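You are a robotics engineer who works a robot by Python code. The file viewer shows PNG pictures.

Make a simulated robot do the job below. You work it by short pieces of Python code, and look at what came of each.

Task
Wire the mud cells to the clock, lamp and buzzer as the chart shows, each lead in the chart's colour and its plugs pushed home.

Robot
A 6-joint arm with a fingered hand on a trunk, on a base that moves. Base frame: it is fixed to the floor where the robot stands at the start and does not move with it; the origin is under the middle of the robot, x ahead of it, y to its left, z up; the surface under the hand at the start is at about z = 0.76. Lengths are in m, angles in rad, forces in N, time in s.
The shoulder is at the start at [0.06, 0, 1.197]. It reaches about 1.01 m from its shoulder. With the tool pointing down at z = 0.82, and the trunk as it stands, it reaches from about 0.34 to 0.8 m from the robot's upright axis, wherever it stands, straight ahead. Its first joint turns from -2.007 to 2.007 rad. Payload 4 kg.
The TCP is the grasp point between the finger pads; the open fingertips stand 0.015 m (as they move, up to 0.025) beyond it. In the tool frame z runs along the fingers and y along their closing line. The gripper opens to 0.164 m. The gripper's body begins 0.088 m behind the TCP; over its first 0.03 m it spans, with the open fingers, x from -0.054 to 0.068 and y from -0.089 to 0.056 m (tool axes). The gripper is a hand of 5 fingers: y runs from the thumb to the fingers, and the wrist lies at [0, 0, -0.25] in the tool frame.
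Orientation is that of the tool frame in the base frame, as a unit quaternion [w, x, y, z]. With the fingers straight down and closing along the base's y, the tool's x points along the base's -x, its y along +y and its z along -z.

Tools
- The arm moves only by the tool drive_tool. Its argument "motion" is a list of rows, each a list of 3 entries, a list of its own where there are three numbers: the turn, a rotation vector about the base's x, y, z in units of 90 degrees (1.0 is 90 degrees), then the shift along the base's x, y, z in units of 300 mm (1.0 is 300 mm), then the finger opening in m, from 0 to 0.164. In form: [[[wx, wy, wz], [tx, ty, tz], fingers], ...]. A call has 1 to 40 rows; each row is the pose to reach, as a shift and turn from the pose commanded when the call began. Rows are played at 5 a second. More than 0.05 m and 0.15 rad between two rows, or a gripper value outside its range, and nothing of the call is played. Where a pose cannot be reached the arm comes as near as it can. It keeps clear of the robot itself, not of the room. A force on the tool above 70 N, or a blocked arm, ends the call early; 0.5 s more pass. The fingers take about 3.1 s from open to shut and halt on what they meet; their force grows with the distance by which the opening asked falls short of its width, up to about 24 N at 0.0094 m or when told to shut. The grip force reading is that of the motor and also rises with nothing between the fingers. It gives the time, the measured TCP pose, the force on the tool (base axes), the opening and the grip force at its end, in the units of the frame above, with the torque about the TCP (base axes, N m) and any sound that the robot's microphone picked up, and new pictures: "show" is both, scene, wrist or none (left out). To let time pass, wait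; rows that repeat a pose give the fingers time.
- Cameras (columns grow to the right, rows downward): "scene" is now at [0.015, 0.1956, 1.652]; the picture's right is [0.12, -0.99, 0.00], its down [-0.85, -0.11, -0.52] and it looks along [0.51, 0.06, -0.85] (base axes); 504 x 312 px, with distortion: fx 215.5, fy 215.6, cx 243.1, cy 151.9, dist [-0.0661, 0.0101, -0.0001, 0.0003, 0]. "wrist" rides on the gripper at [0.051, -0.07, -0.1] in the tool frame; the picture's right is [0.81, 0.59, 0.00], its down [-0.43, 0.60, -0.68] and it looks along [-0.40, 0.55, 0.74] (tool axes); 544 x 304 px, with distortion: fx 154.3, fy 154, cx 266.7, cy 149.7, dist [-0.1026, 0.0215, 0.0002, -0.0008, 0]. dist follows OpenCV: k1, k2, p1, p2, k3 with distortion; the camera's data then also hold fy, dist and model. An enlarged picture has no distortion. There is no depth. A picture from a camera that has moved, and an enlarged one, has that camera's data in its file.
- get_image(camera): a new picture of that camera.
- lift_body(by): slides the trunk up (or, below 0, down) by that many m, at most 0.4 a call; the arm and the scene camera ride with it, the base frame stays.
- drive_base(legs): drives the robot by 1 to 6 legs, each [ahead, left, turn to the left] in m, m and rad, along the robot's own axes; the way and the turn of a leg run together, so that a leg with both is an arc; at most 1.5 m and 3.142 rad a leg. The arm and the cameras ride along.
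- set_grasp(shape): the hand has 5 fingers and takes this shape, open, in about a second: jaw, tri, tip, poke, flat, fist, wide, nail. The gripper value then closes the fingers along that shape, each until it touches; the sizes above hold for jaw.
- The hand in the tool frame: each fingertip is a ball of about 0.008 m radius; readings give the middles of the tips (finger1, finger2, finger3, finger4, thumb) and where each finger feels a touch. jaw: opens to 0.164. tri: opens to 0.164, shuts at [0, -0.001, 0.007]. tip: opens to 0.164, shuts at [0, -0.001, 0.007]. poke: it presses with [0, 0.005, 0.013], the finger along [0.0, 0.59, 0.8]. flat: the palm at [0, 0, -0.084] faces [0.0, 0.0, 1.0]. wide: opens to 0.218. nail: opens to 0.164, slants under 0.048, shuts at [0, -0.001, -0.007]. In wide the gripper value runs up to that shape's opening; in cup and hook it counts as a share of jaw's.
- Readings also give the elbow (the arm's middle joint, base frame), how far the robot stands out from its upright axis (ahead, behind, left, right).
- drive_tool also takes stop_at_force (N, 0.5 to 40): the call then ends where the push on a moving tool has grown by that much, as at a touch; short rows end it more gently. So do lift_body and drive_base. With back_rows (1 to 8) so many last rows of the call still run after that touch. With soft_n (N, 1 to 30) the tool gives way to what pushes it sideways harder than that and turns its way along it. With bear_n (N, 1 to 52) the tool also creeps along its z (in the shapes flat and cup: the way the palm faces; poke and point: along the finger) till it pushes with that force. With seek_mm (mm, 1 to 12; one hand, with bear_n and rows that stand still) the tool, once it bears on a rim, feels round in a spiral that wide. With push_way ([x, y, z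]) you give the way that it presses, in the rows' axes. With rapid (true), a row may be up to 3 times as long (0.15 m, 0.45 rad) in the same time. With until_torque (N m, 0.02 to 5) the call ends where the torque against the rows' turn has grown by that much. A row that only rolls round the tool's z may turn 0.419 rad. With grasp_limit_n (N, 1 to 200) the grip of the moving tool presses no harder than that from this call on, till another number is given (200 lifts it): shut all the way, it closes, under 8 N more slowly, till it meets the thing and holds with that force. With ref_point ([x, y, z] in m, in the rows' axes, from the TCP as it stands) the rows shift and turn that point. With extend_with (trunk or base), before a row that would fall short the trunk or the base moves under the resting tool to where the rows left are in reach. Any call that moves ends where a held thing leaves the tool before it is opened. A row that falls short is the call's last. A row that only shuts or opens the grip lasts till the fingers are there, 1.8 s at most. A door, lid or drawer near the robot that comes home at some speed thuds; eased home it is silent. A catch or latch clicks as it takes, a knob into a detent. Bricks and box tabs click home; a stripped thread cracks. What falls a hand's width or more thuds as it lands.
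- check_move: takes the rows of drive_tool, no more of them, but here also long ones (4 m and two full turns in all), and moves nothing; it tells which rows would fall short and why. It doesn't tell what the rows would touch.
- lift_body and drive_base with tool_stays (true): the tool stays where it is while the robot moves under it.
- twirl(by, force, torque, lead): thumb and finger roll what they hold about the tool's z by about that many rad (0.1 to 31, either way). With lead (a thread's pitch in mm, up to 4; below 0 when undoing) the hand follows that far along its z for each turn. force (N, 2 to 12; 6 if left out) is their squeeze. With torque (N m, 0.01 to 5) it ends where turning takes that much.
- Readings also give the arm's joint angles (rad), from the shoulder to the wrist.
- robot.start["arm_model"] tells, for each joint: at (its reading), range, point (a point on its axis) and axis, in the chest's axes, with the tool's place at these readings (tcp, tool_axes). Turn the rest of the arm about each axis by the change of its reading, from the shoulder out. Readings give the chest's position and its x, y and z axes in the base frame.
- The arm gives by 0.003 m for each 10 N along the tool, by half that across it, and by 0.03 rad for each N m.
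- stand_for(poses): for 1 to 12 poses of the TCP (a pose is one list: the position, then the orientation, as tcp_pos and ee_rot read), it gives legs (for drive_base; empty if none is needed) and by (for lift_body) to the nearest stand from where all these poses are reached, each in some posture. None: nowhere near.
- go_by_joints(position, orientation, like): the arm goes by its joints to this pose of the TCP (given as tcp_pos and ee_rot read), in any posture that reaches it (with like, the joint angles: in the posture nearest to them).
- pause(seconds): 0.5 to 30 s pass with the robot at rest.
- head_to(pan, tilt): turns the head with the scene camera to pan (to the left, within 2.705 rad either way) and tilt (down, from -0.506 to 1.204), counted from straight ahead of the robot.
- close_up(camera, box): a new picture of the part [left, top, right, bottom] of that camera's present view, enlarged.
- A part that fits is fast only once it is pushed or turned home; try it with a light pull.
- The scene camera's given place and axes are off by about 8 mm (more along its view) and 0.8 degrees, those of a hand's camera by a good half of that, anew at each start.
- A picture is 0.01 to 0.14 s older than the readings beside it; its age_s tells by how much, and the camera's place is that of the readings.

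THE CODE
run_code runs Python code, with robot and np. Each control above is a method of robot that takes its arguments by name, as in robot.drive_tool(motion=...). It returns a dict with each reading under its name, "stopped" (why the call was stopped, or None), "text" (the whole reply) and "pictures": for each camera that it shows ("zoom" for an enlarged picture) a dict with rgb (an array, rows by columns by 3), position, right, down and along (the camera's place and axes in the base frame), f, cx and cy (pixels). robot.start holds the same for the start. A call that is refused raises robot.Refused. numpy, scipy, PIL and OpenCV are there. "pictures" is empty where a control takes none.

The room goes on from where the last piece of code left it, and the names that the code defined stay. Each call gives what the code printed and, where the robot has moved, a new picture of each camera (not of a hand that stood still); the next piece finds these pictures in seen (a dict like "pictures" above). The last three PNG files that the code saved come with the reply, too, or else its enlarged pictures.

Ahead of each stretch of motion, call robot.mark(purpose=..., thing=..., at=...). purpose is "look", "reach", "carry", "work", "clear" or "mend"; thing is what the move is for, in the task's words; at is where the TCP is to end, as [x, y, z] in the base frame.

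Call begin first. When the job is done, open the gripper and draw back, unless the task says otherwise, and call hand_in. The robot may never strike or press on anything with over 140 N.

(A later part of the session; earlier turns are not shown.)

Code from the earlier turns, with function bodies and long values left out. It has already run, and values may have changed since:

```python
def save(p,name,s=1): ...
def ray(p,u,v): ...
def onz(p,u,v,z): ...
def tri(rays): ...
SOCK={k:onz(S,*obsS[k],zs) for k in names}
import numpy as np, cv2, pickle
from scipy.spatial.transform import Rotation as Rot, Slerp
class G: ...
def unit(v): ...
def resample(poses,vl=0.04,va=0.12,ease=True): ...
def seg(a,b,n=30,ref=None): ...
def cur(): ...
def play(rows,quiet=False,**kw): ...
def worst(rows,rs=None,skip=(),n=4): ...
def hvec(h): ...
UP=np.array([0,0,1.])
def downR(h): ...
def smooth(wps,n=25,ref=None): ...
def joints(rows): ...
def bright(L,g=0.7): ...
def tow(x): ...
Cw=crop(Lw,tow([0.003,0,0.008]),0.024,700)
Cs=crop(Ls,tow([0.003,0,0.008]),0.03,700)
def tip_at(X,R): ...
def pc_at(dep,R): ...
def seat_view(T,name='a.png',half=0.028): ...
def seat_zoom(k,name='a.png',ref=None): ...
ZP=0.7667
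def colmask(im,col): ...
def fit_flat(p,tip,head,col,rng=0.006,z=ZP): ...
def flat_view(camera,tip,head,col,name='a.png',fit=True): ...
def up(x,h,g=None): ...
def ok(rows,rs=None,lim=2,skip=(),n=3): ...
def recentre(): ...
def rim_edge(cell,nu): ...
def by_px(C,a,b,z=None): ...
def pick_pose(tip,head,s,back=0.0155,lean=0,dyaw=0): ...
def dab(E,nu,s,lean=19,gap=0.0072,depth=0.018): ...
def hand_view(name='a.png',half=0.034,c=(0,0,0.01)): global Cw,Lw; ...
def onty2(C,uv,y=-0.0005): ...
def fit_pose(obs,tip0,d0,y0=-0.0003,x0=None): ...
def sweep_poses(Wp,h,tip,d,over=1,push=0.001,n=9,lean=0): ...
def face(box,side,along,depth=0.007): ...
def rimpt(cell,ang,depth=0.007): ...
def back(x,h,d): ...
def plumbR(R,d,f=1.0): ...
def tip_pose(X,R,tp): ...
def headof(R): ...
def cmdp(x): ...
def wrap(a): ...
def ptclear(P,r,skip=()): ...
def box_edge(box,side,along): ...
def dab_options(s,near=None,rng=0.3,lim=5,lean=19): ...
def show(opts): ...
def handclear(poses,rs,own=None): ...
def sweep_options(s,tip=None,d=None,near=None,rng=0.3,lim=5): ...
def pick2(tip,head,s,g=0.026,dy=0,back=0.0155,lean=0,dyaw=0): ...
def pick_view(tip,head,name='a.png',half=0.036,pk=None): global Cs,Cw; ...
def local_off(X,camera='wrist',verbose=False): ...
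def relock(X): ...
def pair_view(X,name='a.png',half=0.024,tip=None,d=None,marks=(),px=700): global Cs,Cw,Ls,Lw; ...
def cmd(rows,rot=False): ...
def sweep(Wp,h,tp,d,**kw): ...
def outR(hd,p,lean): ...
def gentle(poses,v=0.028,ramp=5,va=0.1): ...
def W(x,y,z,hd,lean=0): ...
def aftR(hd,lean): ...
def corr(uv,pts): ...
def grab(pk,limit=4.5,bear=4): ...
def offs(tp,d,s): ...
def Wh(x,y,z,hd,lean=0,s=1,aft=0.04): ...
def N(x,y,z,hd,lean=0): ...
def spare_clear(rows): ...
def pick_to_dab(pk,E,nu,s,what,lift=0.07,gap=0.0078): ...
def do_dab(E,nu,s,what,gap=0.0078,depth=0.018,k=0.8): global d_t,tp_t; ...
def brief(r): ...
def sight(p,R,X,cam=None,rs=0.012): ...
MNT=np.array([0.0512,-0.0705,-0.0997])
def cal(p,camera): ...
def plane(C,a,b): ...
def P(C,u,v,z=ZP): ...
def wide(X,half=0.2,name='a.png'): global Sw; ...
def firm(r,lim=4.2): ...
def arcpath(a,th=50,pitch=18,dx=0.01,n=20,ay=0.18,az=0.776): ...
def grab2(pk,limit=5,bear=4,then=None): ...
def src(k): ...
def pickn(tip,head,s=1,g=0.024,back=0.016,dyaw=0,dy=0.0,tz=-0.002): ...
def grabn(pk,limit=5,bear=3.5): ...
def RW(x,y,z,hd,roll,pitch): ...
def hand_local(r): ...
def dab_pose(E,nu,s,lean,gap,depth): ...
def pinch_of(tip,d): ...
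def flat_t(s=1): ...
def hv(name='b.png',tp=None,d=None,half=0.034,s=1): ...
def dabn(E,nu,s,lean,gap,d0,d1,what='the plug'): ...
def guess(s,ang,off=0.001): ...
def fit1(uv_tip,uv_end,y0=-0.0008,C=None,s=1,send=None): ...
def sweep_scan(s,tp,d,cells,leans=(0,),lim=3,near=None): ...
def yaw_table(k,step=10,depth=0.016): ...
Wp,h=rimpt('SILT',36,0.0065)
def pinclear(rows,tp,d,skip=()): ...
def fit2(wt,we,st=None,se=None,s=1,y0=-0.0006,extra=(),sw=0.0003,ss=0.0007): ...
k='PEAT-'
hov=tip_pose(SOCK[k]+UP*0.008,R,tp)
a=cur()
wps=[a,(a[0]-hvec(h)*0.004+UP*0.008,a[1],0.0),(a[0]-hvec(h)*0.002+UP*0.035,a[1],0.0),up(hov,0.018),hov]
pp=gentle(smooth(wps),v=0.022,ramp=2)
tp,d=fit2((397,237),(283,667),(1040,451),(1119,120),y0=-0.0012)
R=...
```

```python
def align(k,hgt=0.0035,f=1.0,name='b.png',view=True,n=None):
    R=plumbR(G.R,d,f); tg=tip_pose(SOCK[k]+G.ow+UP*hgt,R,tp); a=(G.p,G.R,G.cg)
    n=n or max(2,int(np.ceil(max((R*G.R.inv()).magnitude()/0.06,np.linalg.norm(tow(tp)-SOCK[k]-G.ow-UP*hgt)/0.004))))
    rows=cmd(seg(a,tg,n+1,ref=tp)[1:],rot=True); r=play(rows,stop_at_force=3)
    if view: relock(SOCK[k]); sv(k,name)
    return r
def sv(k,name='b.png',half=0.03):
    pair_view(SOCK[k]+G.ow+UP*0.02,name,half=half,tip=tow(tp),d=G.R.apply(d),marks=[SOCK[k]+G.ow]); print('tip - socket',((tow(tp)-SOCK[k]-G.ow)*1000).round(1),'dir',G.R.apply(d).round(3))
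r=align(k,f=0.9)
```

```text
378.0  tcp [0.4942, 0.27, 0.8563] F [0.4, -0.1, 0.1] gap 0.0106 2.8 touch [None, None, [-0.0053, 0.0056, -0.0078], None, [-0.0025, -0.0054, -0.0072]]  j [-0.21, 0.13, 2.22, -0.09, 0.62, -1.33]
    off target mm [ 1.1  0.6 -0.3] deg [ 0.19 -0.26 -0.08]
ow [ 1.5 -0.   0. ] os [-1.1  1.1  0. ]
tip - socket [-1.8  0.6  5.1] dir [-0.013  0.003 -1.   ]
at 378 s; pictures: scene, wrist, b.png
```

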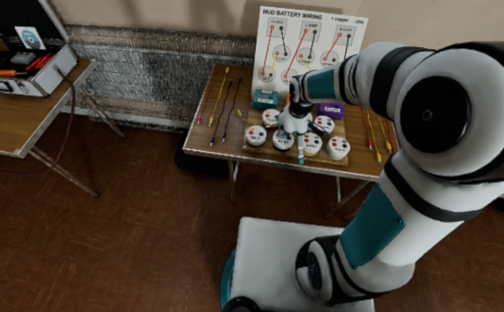

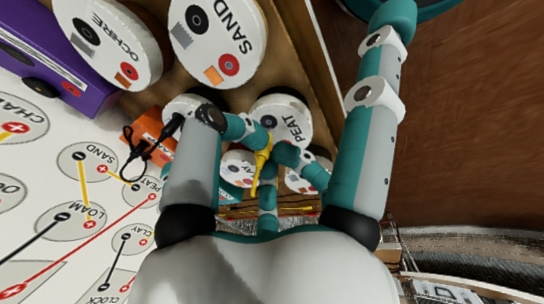

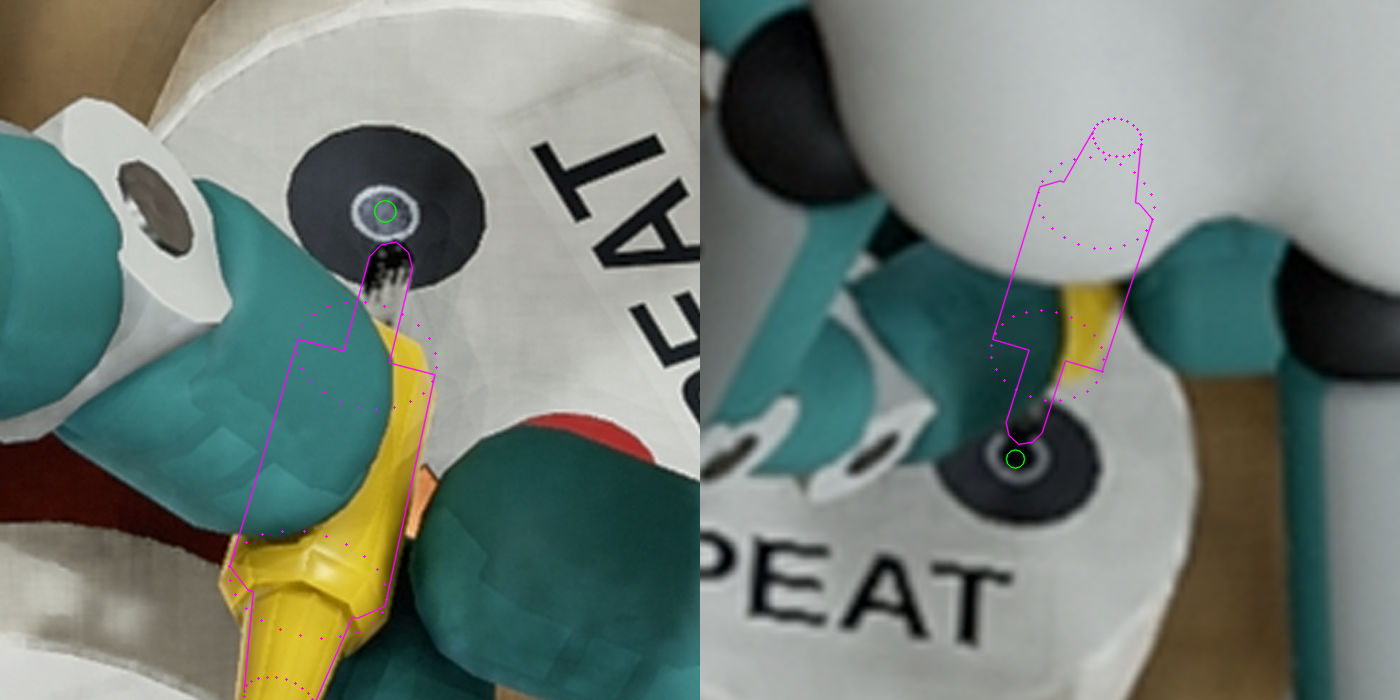

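```python
def zv(k,name='a.png',half=0.012,gam=0.7):
    global Cw,Cs
    X=SOCK[k]+G.ow+UP*0.004; pair_view(X,name,half=half)
    save(np.hstack([bright(Cw,gam)['rgb'],bright(Cs,gam)['rgb']]),name)
def rel(wt,wh,st,sh):
    """pin tip against the hole, each camera shifted so that its ray meets the hole"""
    H=SOCK[k]+G.ow; rs=[]
    for C,t,hh in ((Cw,wt,wh),(Cs,(st[0]-700,st[1]),(sh[0]-700,sh[1]))):
        sh_=H-onz(C,*hh,H[2]); o,dr=ray(C,*t); rs.append((o+sh_,dr))
    X,e=tri(rs); print('tip - hole mm',((X-H)*1000).round(2),'miss',np.round(e[0]*1000,2),'model',((tow(tp)-H)*1000).round(1)); return X-H
zv(k)
```

```text
at 378 s; pictures: a.png
```

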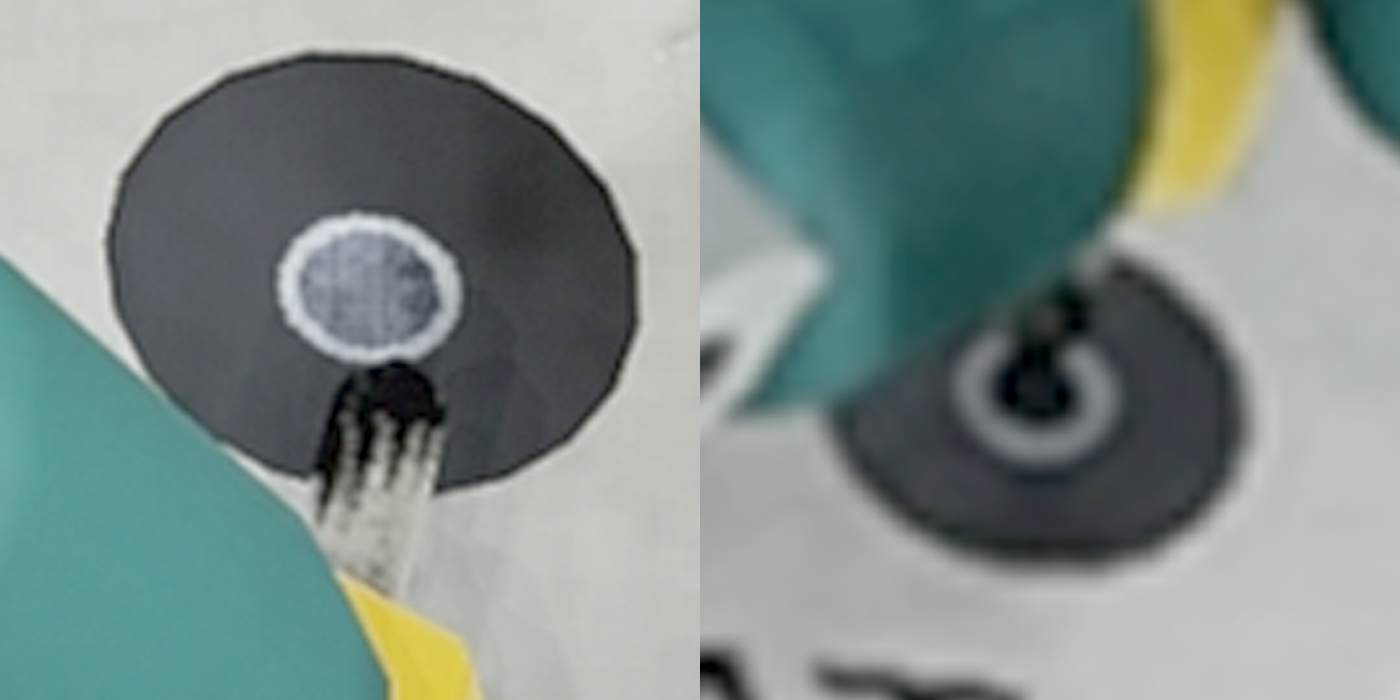

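```python
e=rel((385,418),(370,288),(1049,316),(1038,390))
```

```text
tip - hole mm [-1.35  0.85  7.16] miss 0.01 model [-1.8  0.6  5.1]
at 378 s; pictures: none, as the robot has not moved
```

```python
def nudge(v,n=2,**kw):
    a=cur(); v=np.array(v,float); p0=G.p.copy(); r=play([(a[0]+v*min(1,(i+1)/max(1,n-1)),a[1],a[2]) for i in range(n)],quiet=True,**kw)
    print(r['clock'],'moved',((G.p-p0)*1000).round(1),'F',r['force'],'gap',r['finger_gap'],r.get('stopped') or '',r.get('heard') or ''); return r
robot.mark(purpose='work',thing='push the yellow plug into PEAT−',at=[float(v) for v in G.p-UP*0.021])
r=nudge([0.0015,-0.0008,-0.0033],3,stop_at_force=2); zv(k); print(((tow(tp)-SOCK[k]-G.ow)*1000).round(1))
```

```text
378.8 moved [-0.1  0.7 -3. ] F [0.0, -0.4, 1.1] gap 0.0106  
[-1.9  1.3  2.1]
at 379 s; pictures: scene, wrist, a.png
```

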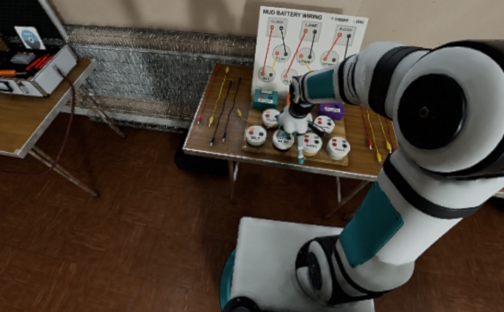

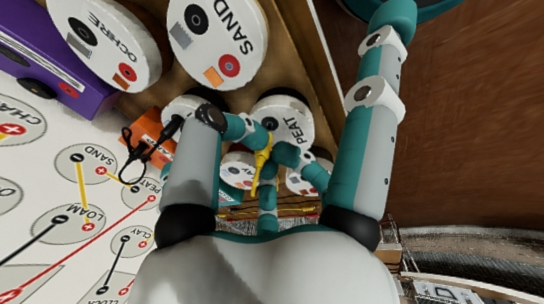

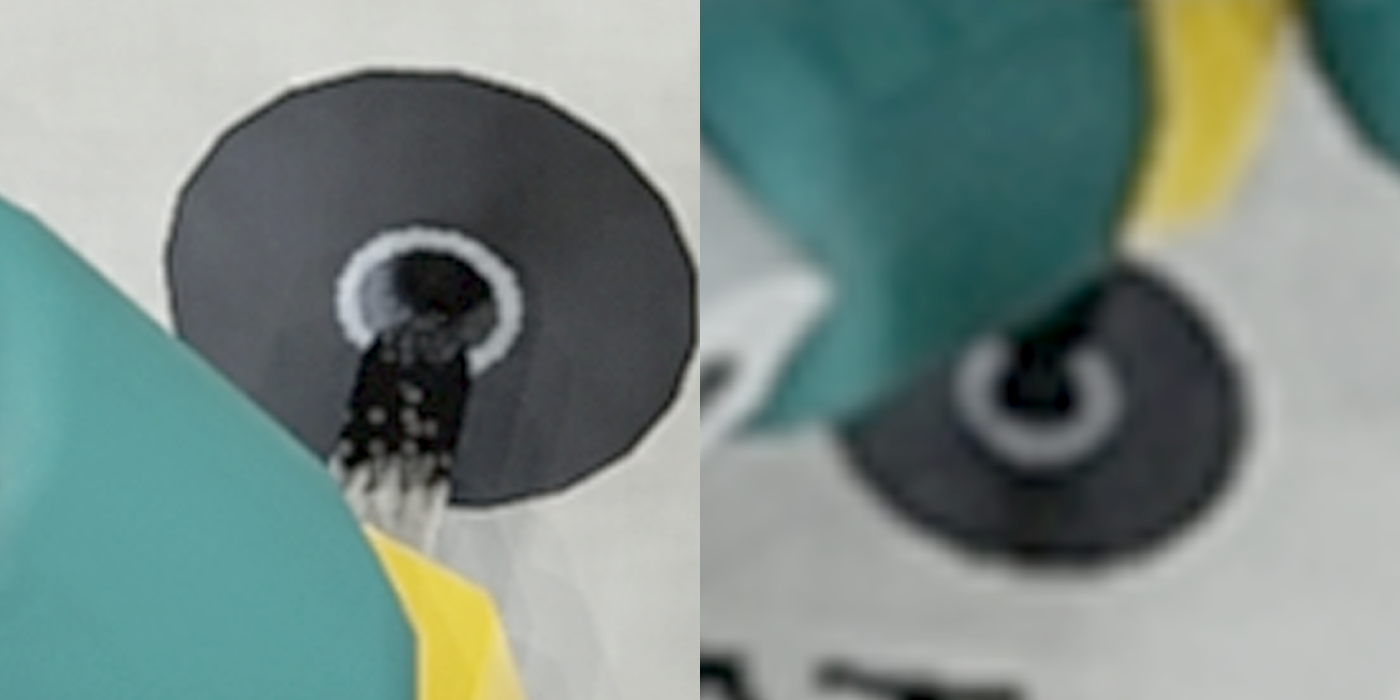

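```python
e=rel((415,366),(429,301),(1050,348),(1040,397))
if np.linalg.norm(e[:2])<0.0012:
    a=cur(); c=np.r_[-e[:2],0]*0.8
    r=play([(a[0]+c-UP*z,a[1],0.0) for z in (0.0008,0.002,0.003,0.004,0.005,0.0062,0.0075)],stop_at_force=2); sv(k)
```

```text
tip - hole mm [0.14 0.21 3.38] miss 0.0 model [-1.9  1.3  2.1]
380.5  tcp [0.4955, 0.2685, 0.8453] F [0.0, 0.7, 2.5] gap 0.0108 3.1 touch [None, None, [-0.005, 0.0062, -0.0078], None, [-0.0028, -0.0053, -0.0069]]  j [-0.21, 0.16, 2.22, -0.1, 0.6, -1.34]
    off target mm [ 1.   0.1 -0.5] deg [ 0.18 -0.14 -0.08]
tip - socket [-0.5 -0.9 -5.9] dir [-0.015  0.002 -1.   ]
at 381 s; pictures: scene, wrist, b.png
```

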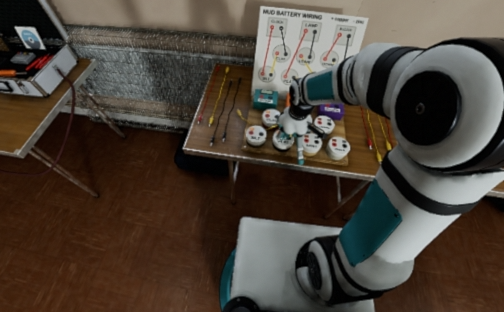

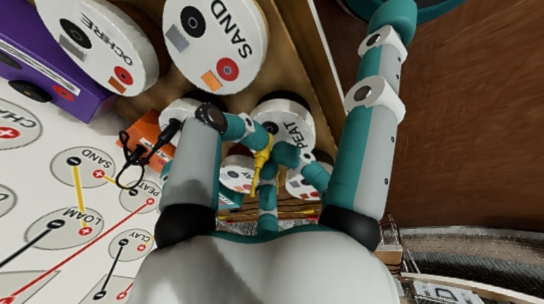

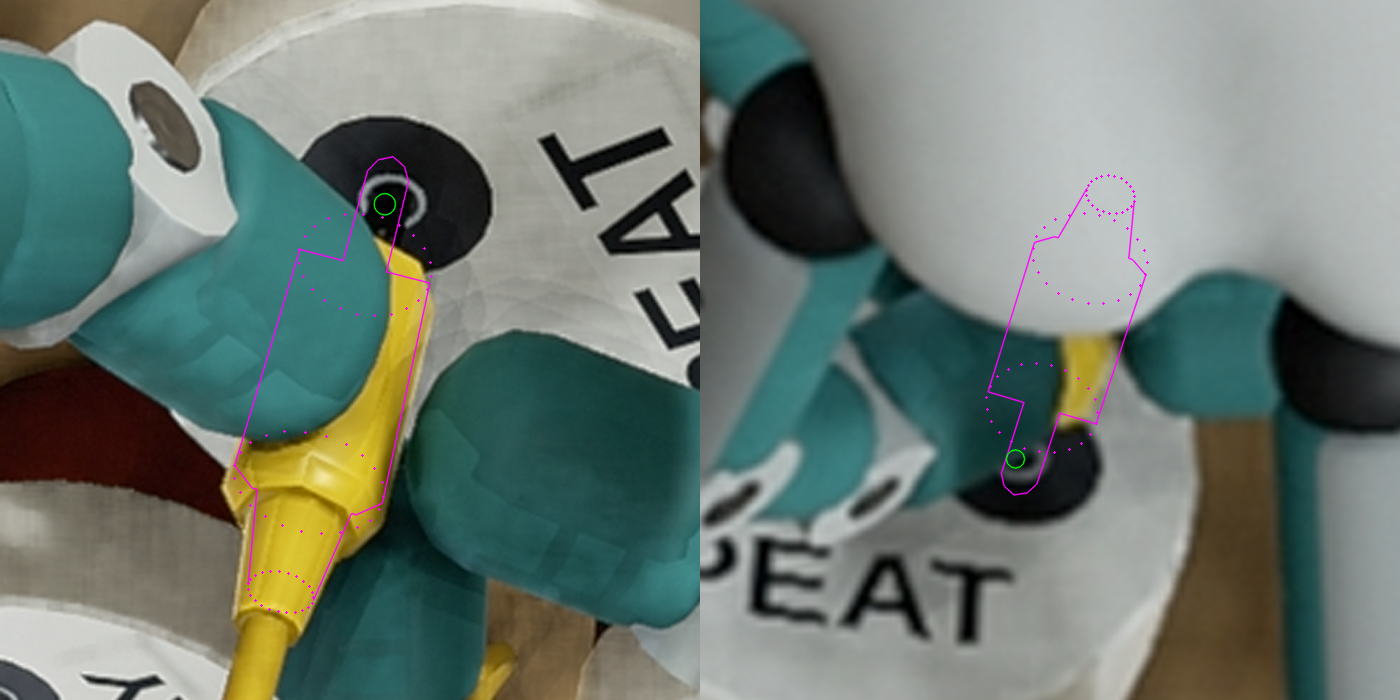

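```python
def recentre_grip(extra_down=0.002):
    global tp
    q=pinch_of(tp,d); sh=G.R.apply([q[0],q[1]+0.0006,0]); sh[2]=0; a=cur(); b=a[0]+sh-UP*extra_down
    r=play([(a[0],a[1],0.017),(a[0]+sh*0.6,a[1],0.017),(b,a[1],0.017),(b,a[1],0.0),(b,a[1],0.0)],grasp_limit_n=10)
    tp=tp-G.R.inv().apply(b-a[0]); return r
r=recentre_grip(); sv(k)
```

```text
382.9  tcp [0.4984, 0.2686, 0.8433] F [-0.6, 0.6, 0.4] gap 0.0063 6.8 touch [None, [0.0035, 0.0064, -0.0021], [-0.0051, 0.0061, -0.0067], None, [-0.0013, -0.0063, -0.0073]]  j [-0.2, 0.17, 2.22, -0.09, 0.59, -1.34]
    off target mm [-0.3  1.4 -0.5] deg [ 0.18 -0.14 -0.08]
tip - socket [-1.8  0.4 -5.9] dir [-0.015  0.002 -1.   ]
at 383 s; pictures: scene, wrist, b.png
```

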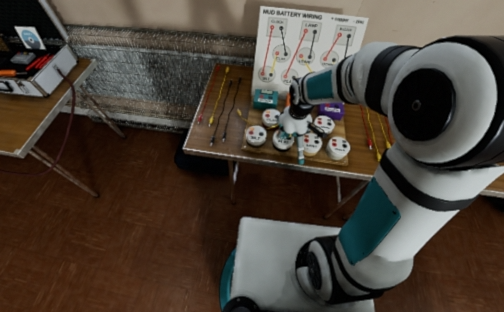

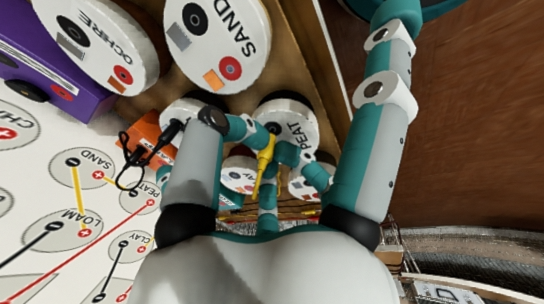

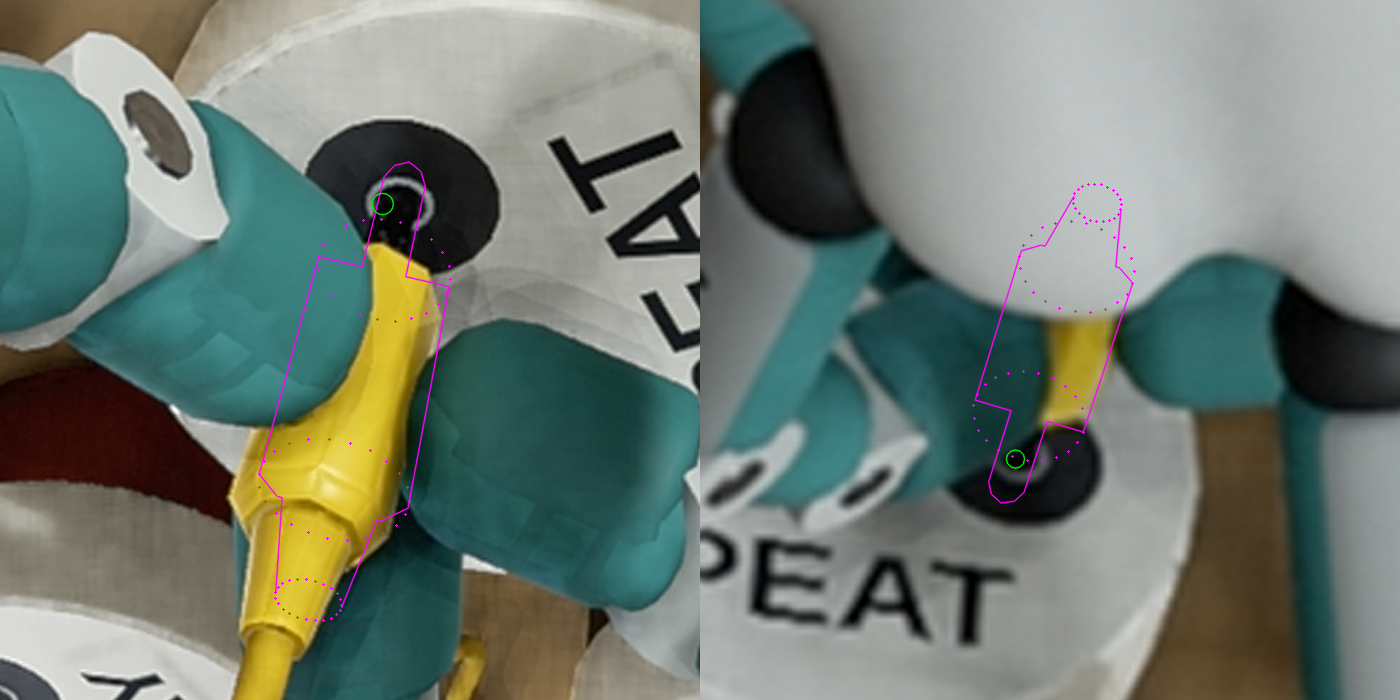

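```python
def push_home(total=0.019):
    a=cur(); zs=np.r_[0.0005,np.arange(0.003,total+0.001,0.0027)]
    r=play([(a[0]-UP*z,a[1],0.0) for z in zs],grasp_limit_n=24,stop_at_force=19); return r
r=push_home(); sv(k)
```

```text
384.7  tcp [0.4985, 0.2679, 0.83] F [-4.8, 0.5, 15.2] gap 0.0064 24.2 touch [None, [0.0056, 0.0046, -0.0011], [-0.0037, 0.0059, -0.0061], None, [-0.0003, -0.0063, -0.0039]] HEARD snap j [-0.2, 0.2, 2.22, -0.1, 0.56, -1.33]
    off target mm [-0.2  0.7  5.4] deg [ 0.4  -0.25  0.06]
tip - socket [ -1.7  -0.2 -19.2] dir [-0.013  0.006 -1.   ]
at 385 s; pictures: scene, wrist, b.png
```

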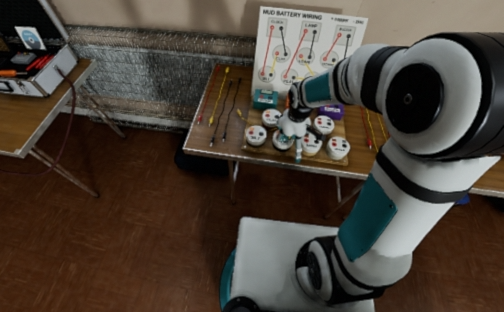

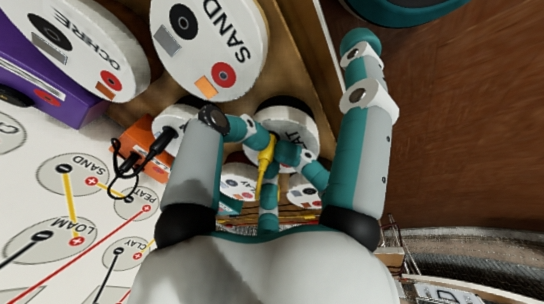

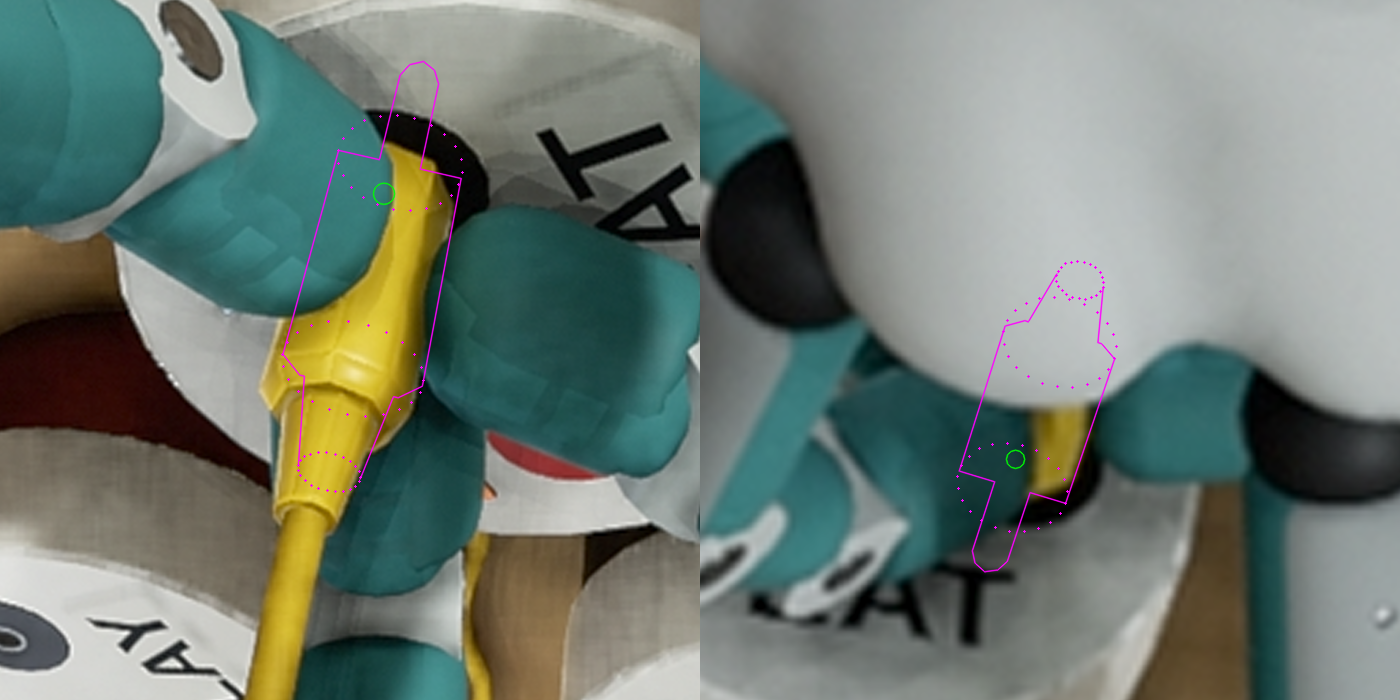

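```python
def pull_test():
    z0=G.p[2]; b=np.r_[G.cpos[:2],G.p[2]]
    r=play([(b,G.cRt,0.0),(b+UP*0.003,G.cRt,0.0),(b+UP*0.0058,G.cRt,0.0),(b+UP*0.0058,G.cRt,0.0),(b+UP*0.0058,G.cRt,0.0)],stop_at_force=None) if False else play([(b,G.cRt,0.0),(b+UP*0.003,G.cRt,0.0),(b+UP*0.0055,G.cRt,0.0),(b+UP*0.0055,G.cRt,0.0),(b+UP*0.0055,G.cRt,0.0)])
    print('   rose',round((G.p[2]-z0)*1000,1),'mm; pull',r.get('mean force')); return r
r=pull_test(); sv(k)
```

```text
385.8  tcp [0.498, 0.2674, 0.8319] F [-3.2, 2.2, 0.0] gap 0.0051 24.0 touch [None, [0.0047, 0.0046, -0.0006], [-0.0042, 0.0054, -0.0062], None, [-0.0011, -0.0059, -0.0047]]  j [-0.2, 0.2, 2.22, -0.1, 0.57, -1.34]
    off target mm [-0.7  0.2 -3.6] deg [ 0.18  0.08 -0.08]
   rose 1.9 mm; pull [-3.25, 1.5, -0.21]
tip - socket [ -2.3  -0.8 -17.3] dir [-0.019  0.002 -1.   ]
at 386 s; pictures: scene, wrist, b.png
```

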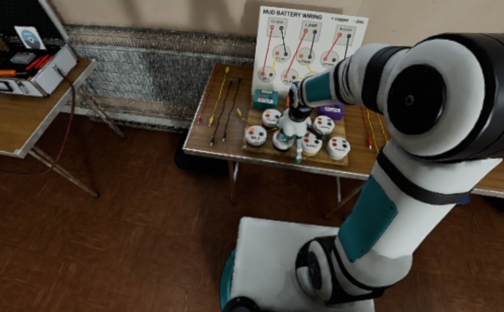

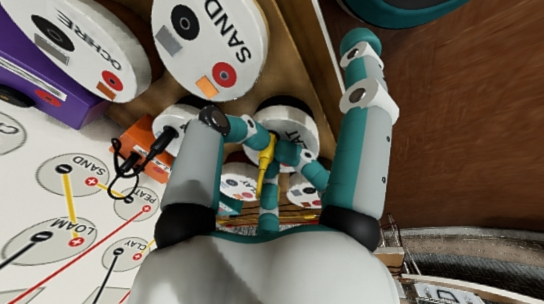

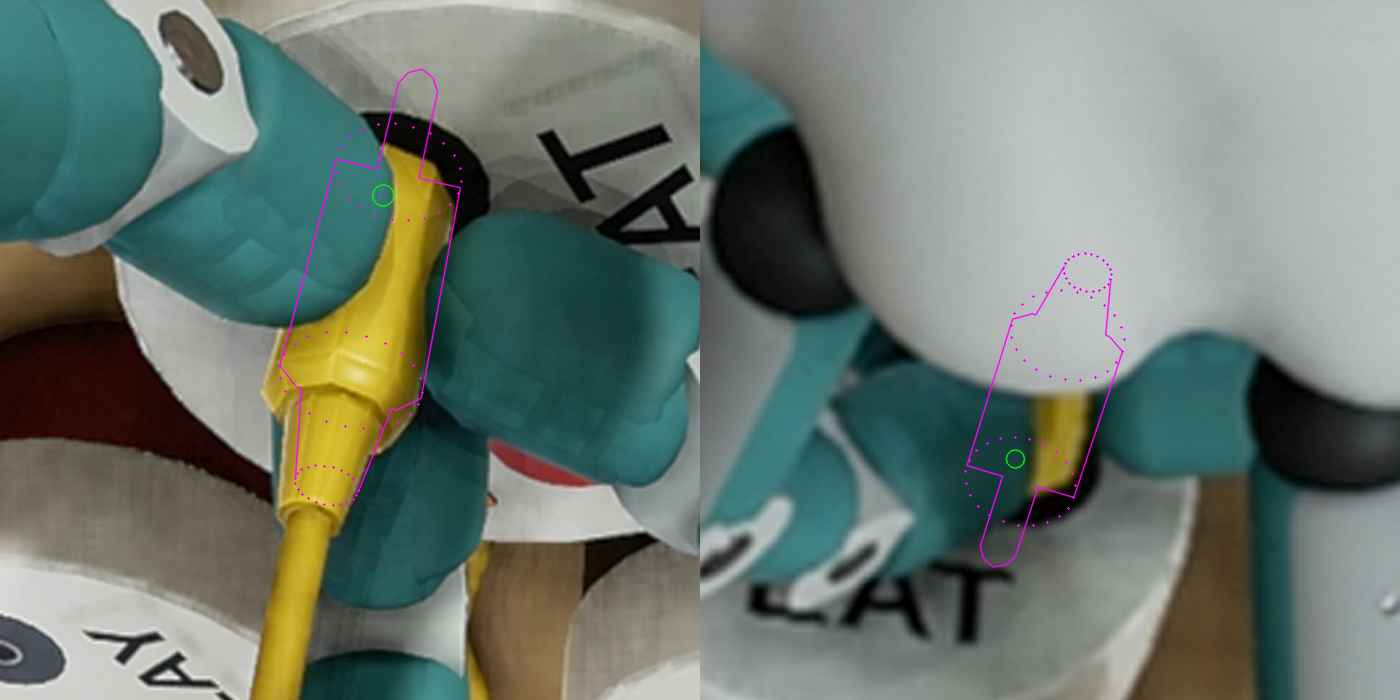

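```python
a=cur(); z0=G.p[2]; r=play([up(a,0.002),up(a,0.0035),up(a,0.0035),up(a,0.0035)]); print(r.get('mean force'),(G.p[2]-z0)*1000)
held=r['mean force'][2]<-2.5 and not r.get('heard')
def release(k,rise=0.075,g=0.036):
    a=cur(); b=np.r_[a[0][:2],G.p[2]]; robot.mark(purpose='clear',thing='plug in '+k.replace('-','−'),at=[float(v) for v in b+UP*rise])
    rows=[(b,a[1],0.0),(b,a[1],g)]+resample(seg((b,a[1],g),(b+UP*rise,a[1],g)),vl=0.025)
    r=play(rows,grasp_limit_n=200); G.done.append(k); return r
if held: r=release(k)
wide([0.56,0.36,0.81],0.16); pair_view(SOCK[k]+UP*0.02,'b.png',half=0.05)
```

```text
386.7  tcp [0.4973, 0.2676, 0.8339] F [-3.8, 2.9, -2.7] gap 0.0047 24.6 touch [None, [0.0068, 0.0052, -0.0004], [-0.004, 0.0071, -0.0061], None, [-0.001, -0.0056, -0.0059]]  j [-0.2, 0.19, 2.22, -0.09, 0.57, -1.34]
    off target mm [-1.4  0.4 -5.1] deg [ 0.18  0.08 -0.08]
[-2.72, 2.91, -2.25] 2.0000000000000018
at 387 s; pictures: scene, wrist, a.png, b.png
```

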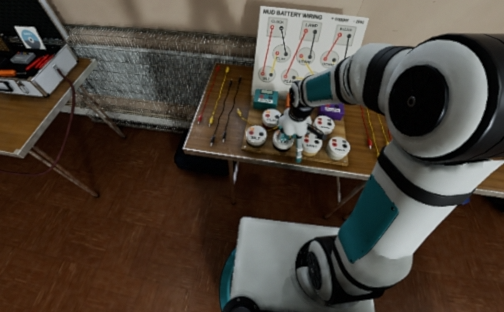

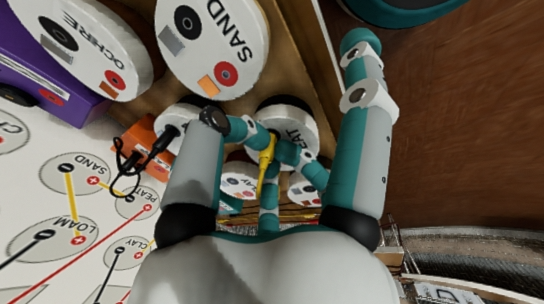

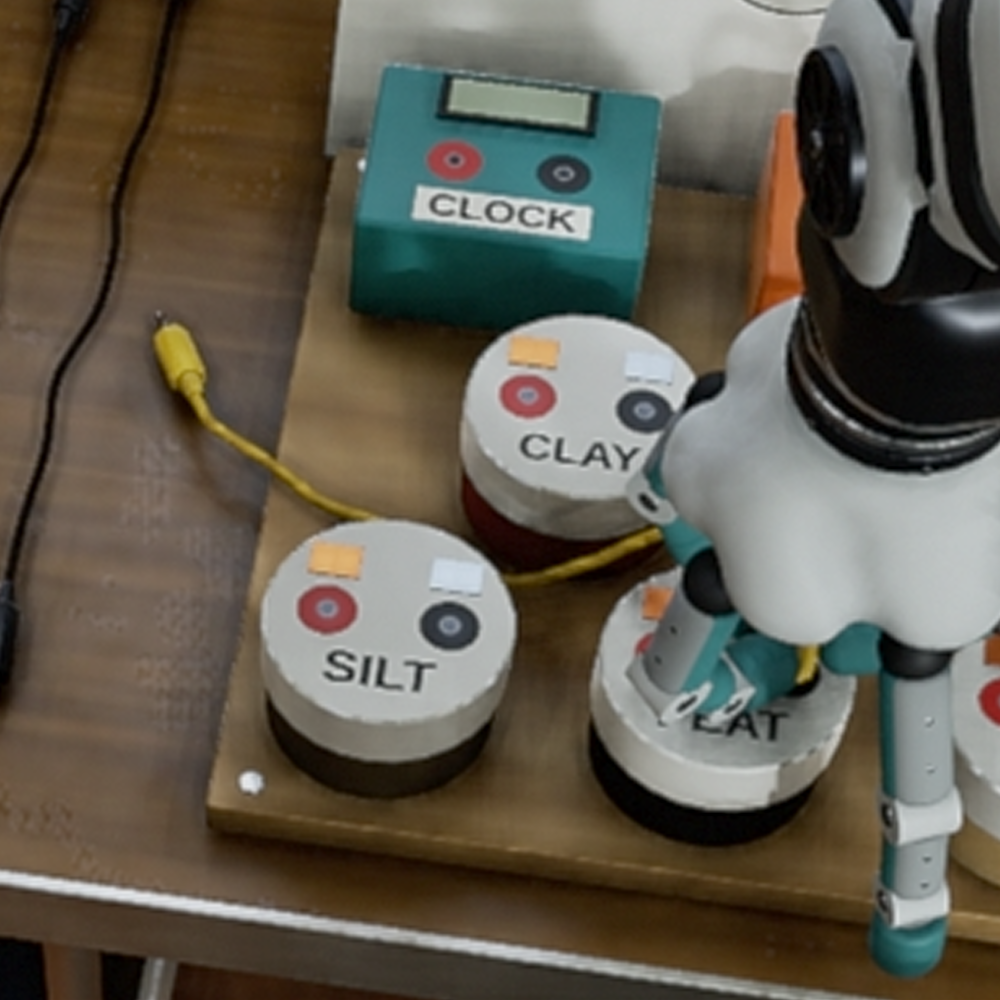

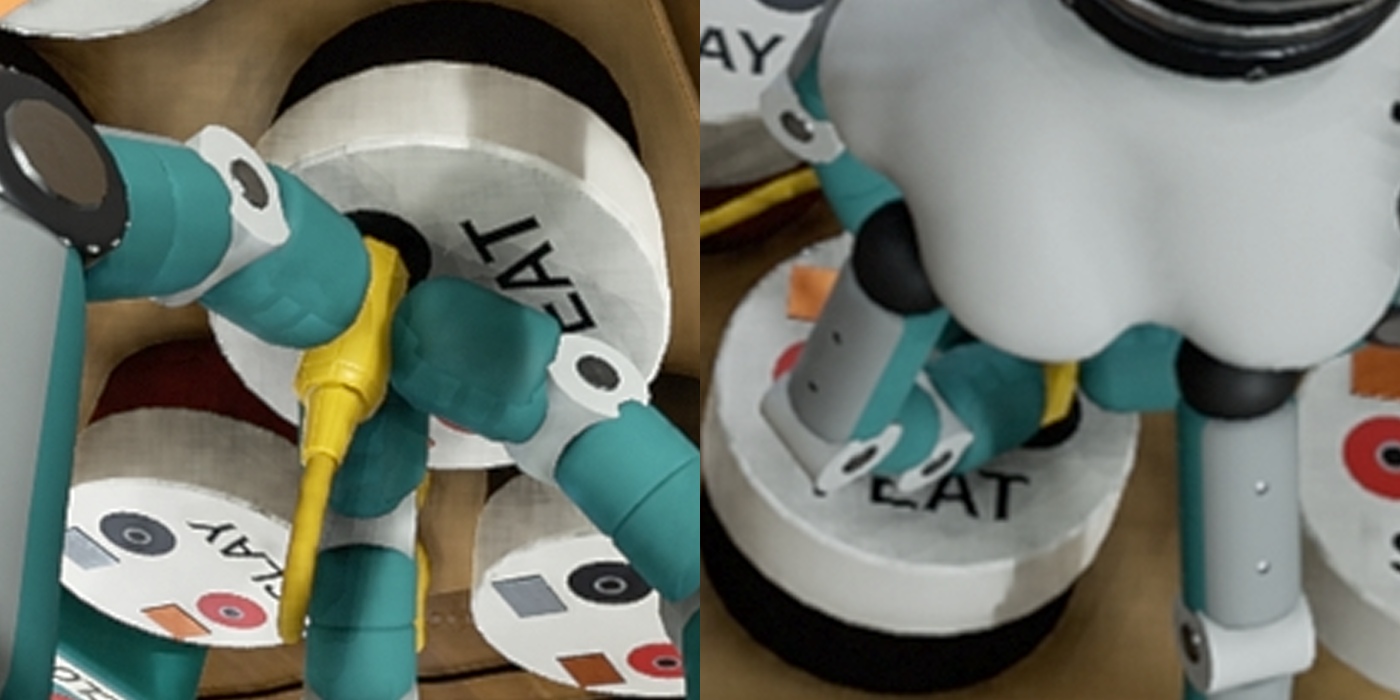

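```python
r=release(k)
wide([0.56,0.36,0.81],0.16); pair_view(np.array([0.64,0.47,ZP]),'b.png',half=0.05)
```

```text
389.2  tcp [0.4997, 0.2677, 0.9077] F [0.2, -0.5, -0.8] gap 0.0371 0.1 touch None  j [-0.2, 0.06, 2.16, -0.08, 0.76, -1.36]
    off target mm [ 1.   0.5 -1.2] deg [ 0.18 -0.14 -0.08]
at 389 s; pictures: scene, wrist, a.png, b.png
```

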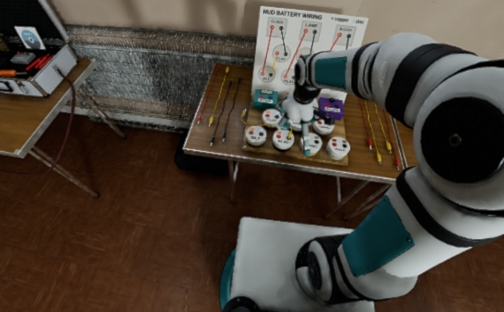

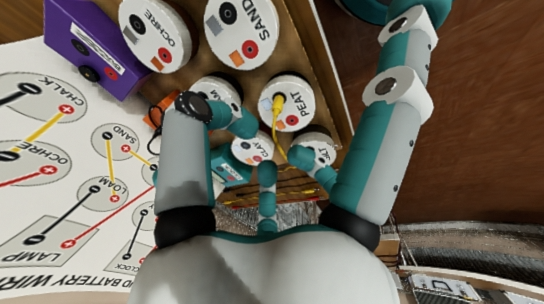

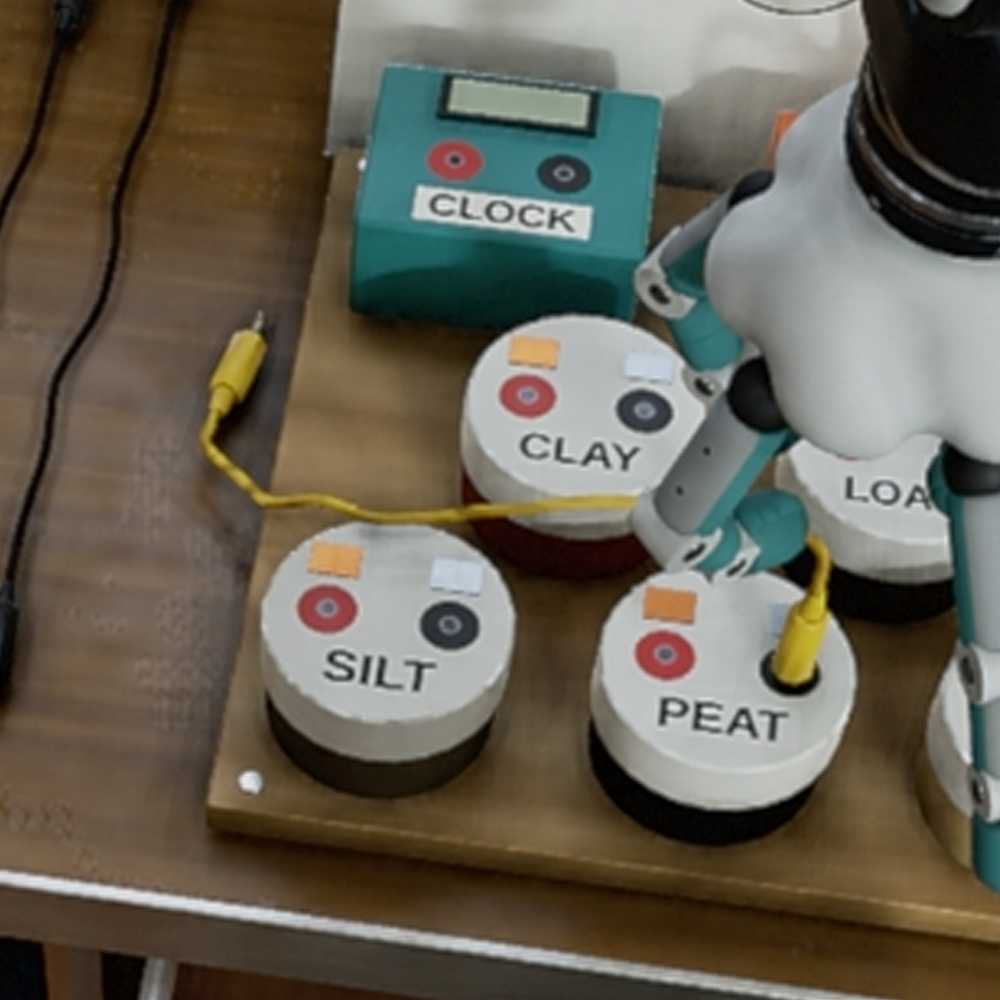

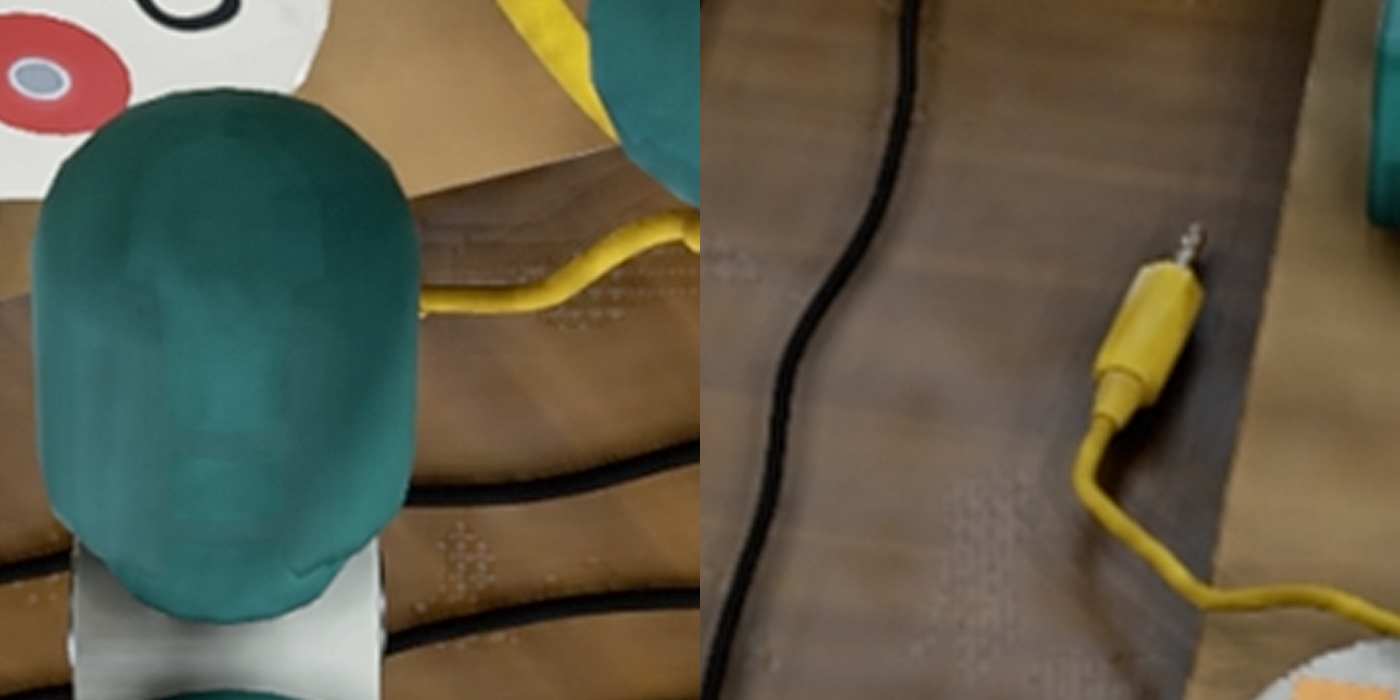

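```python
Cs['position']=Cs['position']-G.ow   # back to the board's own frame
tq=P(Cs,1198-700,224); bq=P(Cs,1104-700,422); dq=unit(tq-bq); hq=np.degrees(np.arctan2(dq[1],dq[0])); print(tq,bq,hq,np.linalg.norm(tq-bq))
print('edge',[P(Cs,u-700,v,G.zt+0.013) for u,v in ((1300,100),(1262,330),(1200,650))])
print('K7',[P(Cs,u-700,v,G.zt+0.002) for u,v in ((905,90),(860,245),(785,380),(765,510))])
print(G.tips)
SP3=np.array([-0.1105,-0.0358,-0.008])
def spare_pose(X,hd,lean,which=3,g=0.03):
    sp=SP3*([1,1,1] if which==3 else [-1,1,1]); R0=downR(hd); u=unit(R0.apply(sp)*[1,1,0]); R=Rot.from_rotvec(np.cross(UP,u)*np.radians(lean))*R0
    return (np.asarray(X)-R.apply(sp),R,g)
X0=np.array([0.636,0.4445,G.zt+0.032]); hp=spare_pose(X0,92,20); print(hp[0],hp[1].apply([0,0,1]))
a=cur(); G.spare='out'
pp=resample(smooth([a,(np.array([0.56,0.40,0.925]),downR(140),0.036),up(hp,0.06),hp]),vl=0.04,va=0.13); ok(pp)
```

```text
[0.672  0.4474 0.7667] [0.6231 0.4583 0.7667] -12.593217844168453 0.05012628122567074
edge [array([0.6984, 0.4319, 0.7735]), array([0.6421, 0.4325, 0.7735]), array([0.5691, 0.4349, 0.7735])]
K7 [array([0.702 , 0.5058, 0.7625]), array([0.6627, 0.5082, 0.7625]), array([0.629 , 0.5166, 0.7625]), array([0.5989, 0.5153, 0.7625])]
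[[ 0.1126 -0.036  -0.0107]
 [ 0.016   0.0208 -0.0077]
 [-0.0149  0.0213 -0.0076]
 [-0.1104 -0.0362 -0.0077]
 [ 0.0007 -0.0262 -0.0079]]
[0.6667 0.5521 0.8247] [ 0.094   0.3289 -0.9397]
16 rows [(13.9, 'board', 'spare3', 15), (25.3, 'table', 'spare3', 15), (27.3, 'CLOCK', 'spare3', 14)] {'err': 0.0, 'step': [0.04, 0.06, 0.08, 0.05, 0.06, 0.15], 'j6': (0.79, 1.07), 'j7': (-1.3, 0.22), 'end': [-0.44, 0.8, 1.31, 0.36, 0.82, 0.19]}
at 389 s; pictures: none, as the robot has not moved
```

```python
robot.mark(purpose='reach',thing='yellow lead, second plug: push it off the board edge',at=[float(v) for v in hp[0]])
r=play(pp); relock(X0); print(tow(G.tips[3]),G.tips[3])
pair_view(np.array([0.64,0.455,0.775]),'b.png',half=0.045,tip=tq+G.ow,d=dq)
```

```text
392.9  tcp [0.6661, 0.5522, 0.8228] F [-0.4, -0.8, 0.0] gap 0.0296 0.0 touch None  j [-0.44, 0.8, 1.31, 0.36, 0.83, 0.2]
    off target mm [-0.6  0.1 -1.9] deg [-0.25  0.28  0.09]
ow [-0.4 -0.4  0. ] os [-1.   0.6  0. ]
[0.635  0.4446 0.7909] [-0.1104 -0.0362 -0.0077]
at 393 s; pictures: scene, wrist, b.png
```

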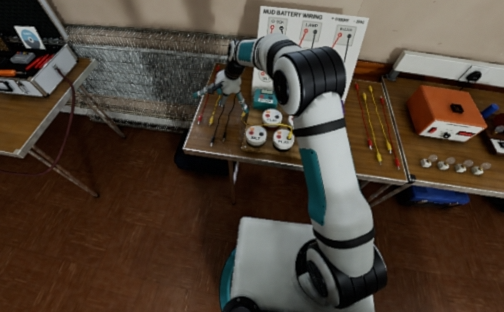

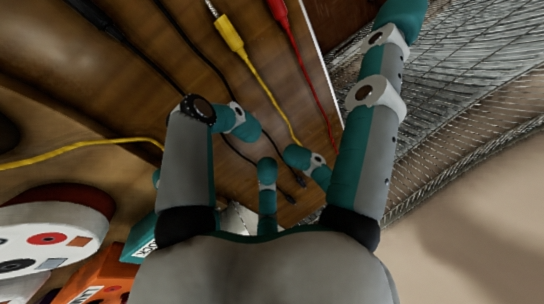

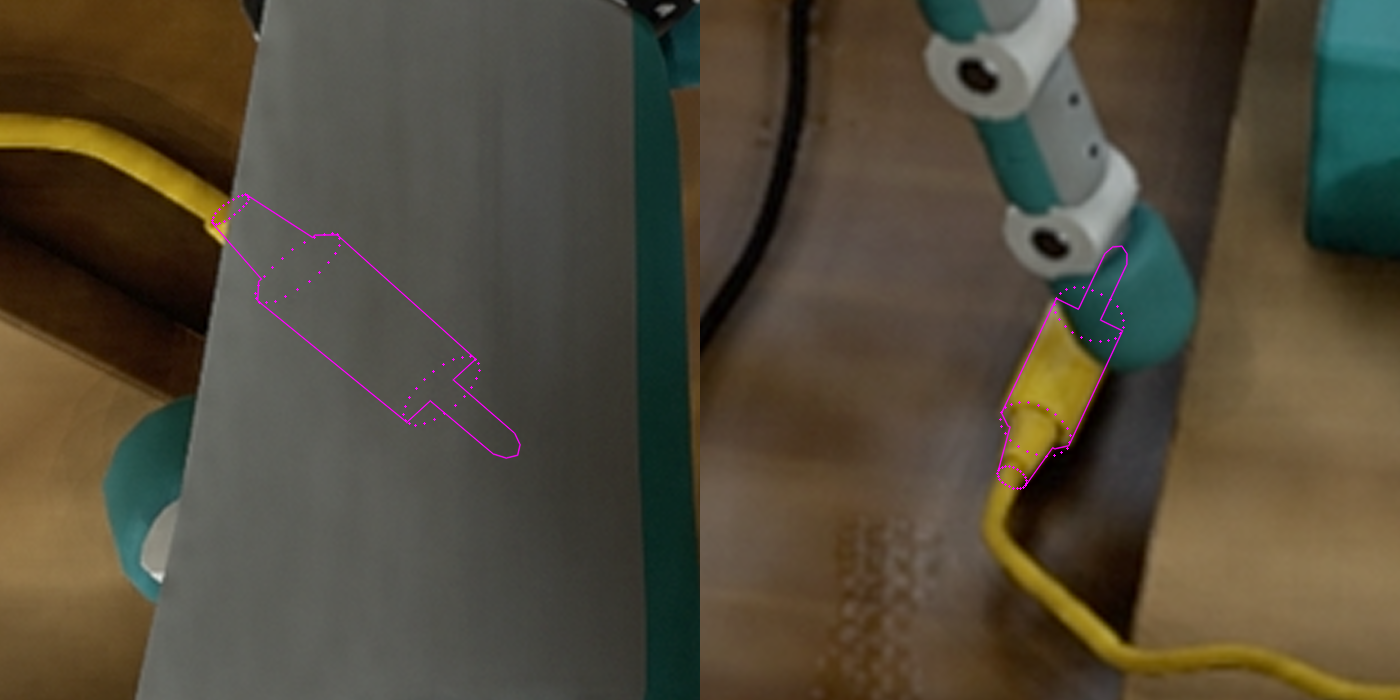

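```python
pts=[(0.638,0.4428,0.022),(0.639,0.4435,0.016),(0.641,0.446,0.0115),(0.642,0.452,0.0105),(0.642,0.459,0.0105),(0.642,0.466,0.0105),(0.642,0.472,0.0105)]
rows=cmd([spare_pose([x,y,G.zt+z],92,20) for x,y,z in pts])
robot.mark(purpose='work',thing='yellow lead, second plug: push it off the board edge',at=[float(v) for v in rows[-1][0]])
r=play(rows,stop_at_force=4)
if not r['stopped']: r=play(cmd([spare_pose([x,y,G.zt+z],92,20) for x,y,z in ((0.642,0.466,0.016),(0.642,0.462,0.035))]))
pair_view(np.array([0.635,0.475,0.77]),'b.png',half=0.05)
```

```text
394.5 STOP stopped in row 4: the force on the tool changed by as much as was aske tcp [0.6733, 0.5517, 0.8073] F [-1.3, -1.6, 2.8] gap 0.0303 0.1 touch [None, None, None, [-0.1202, -0.0343, -0.0078], None]  j [-0.45, 0.84, 1.28, 0.34, 0.83, 0.21]
    off target mm [ -0.1 -27.8   2.2] deg [-1.15  0.54 -0.08]
at 394 s; pictures: scene, wrist, b.png
```

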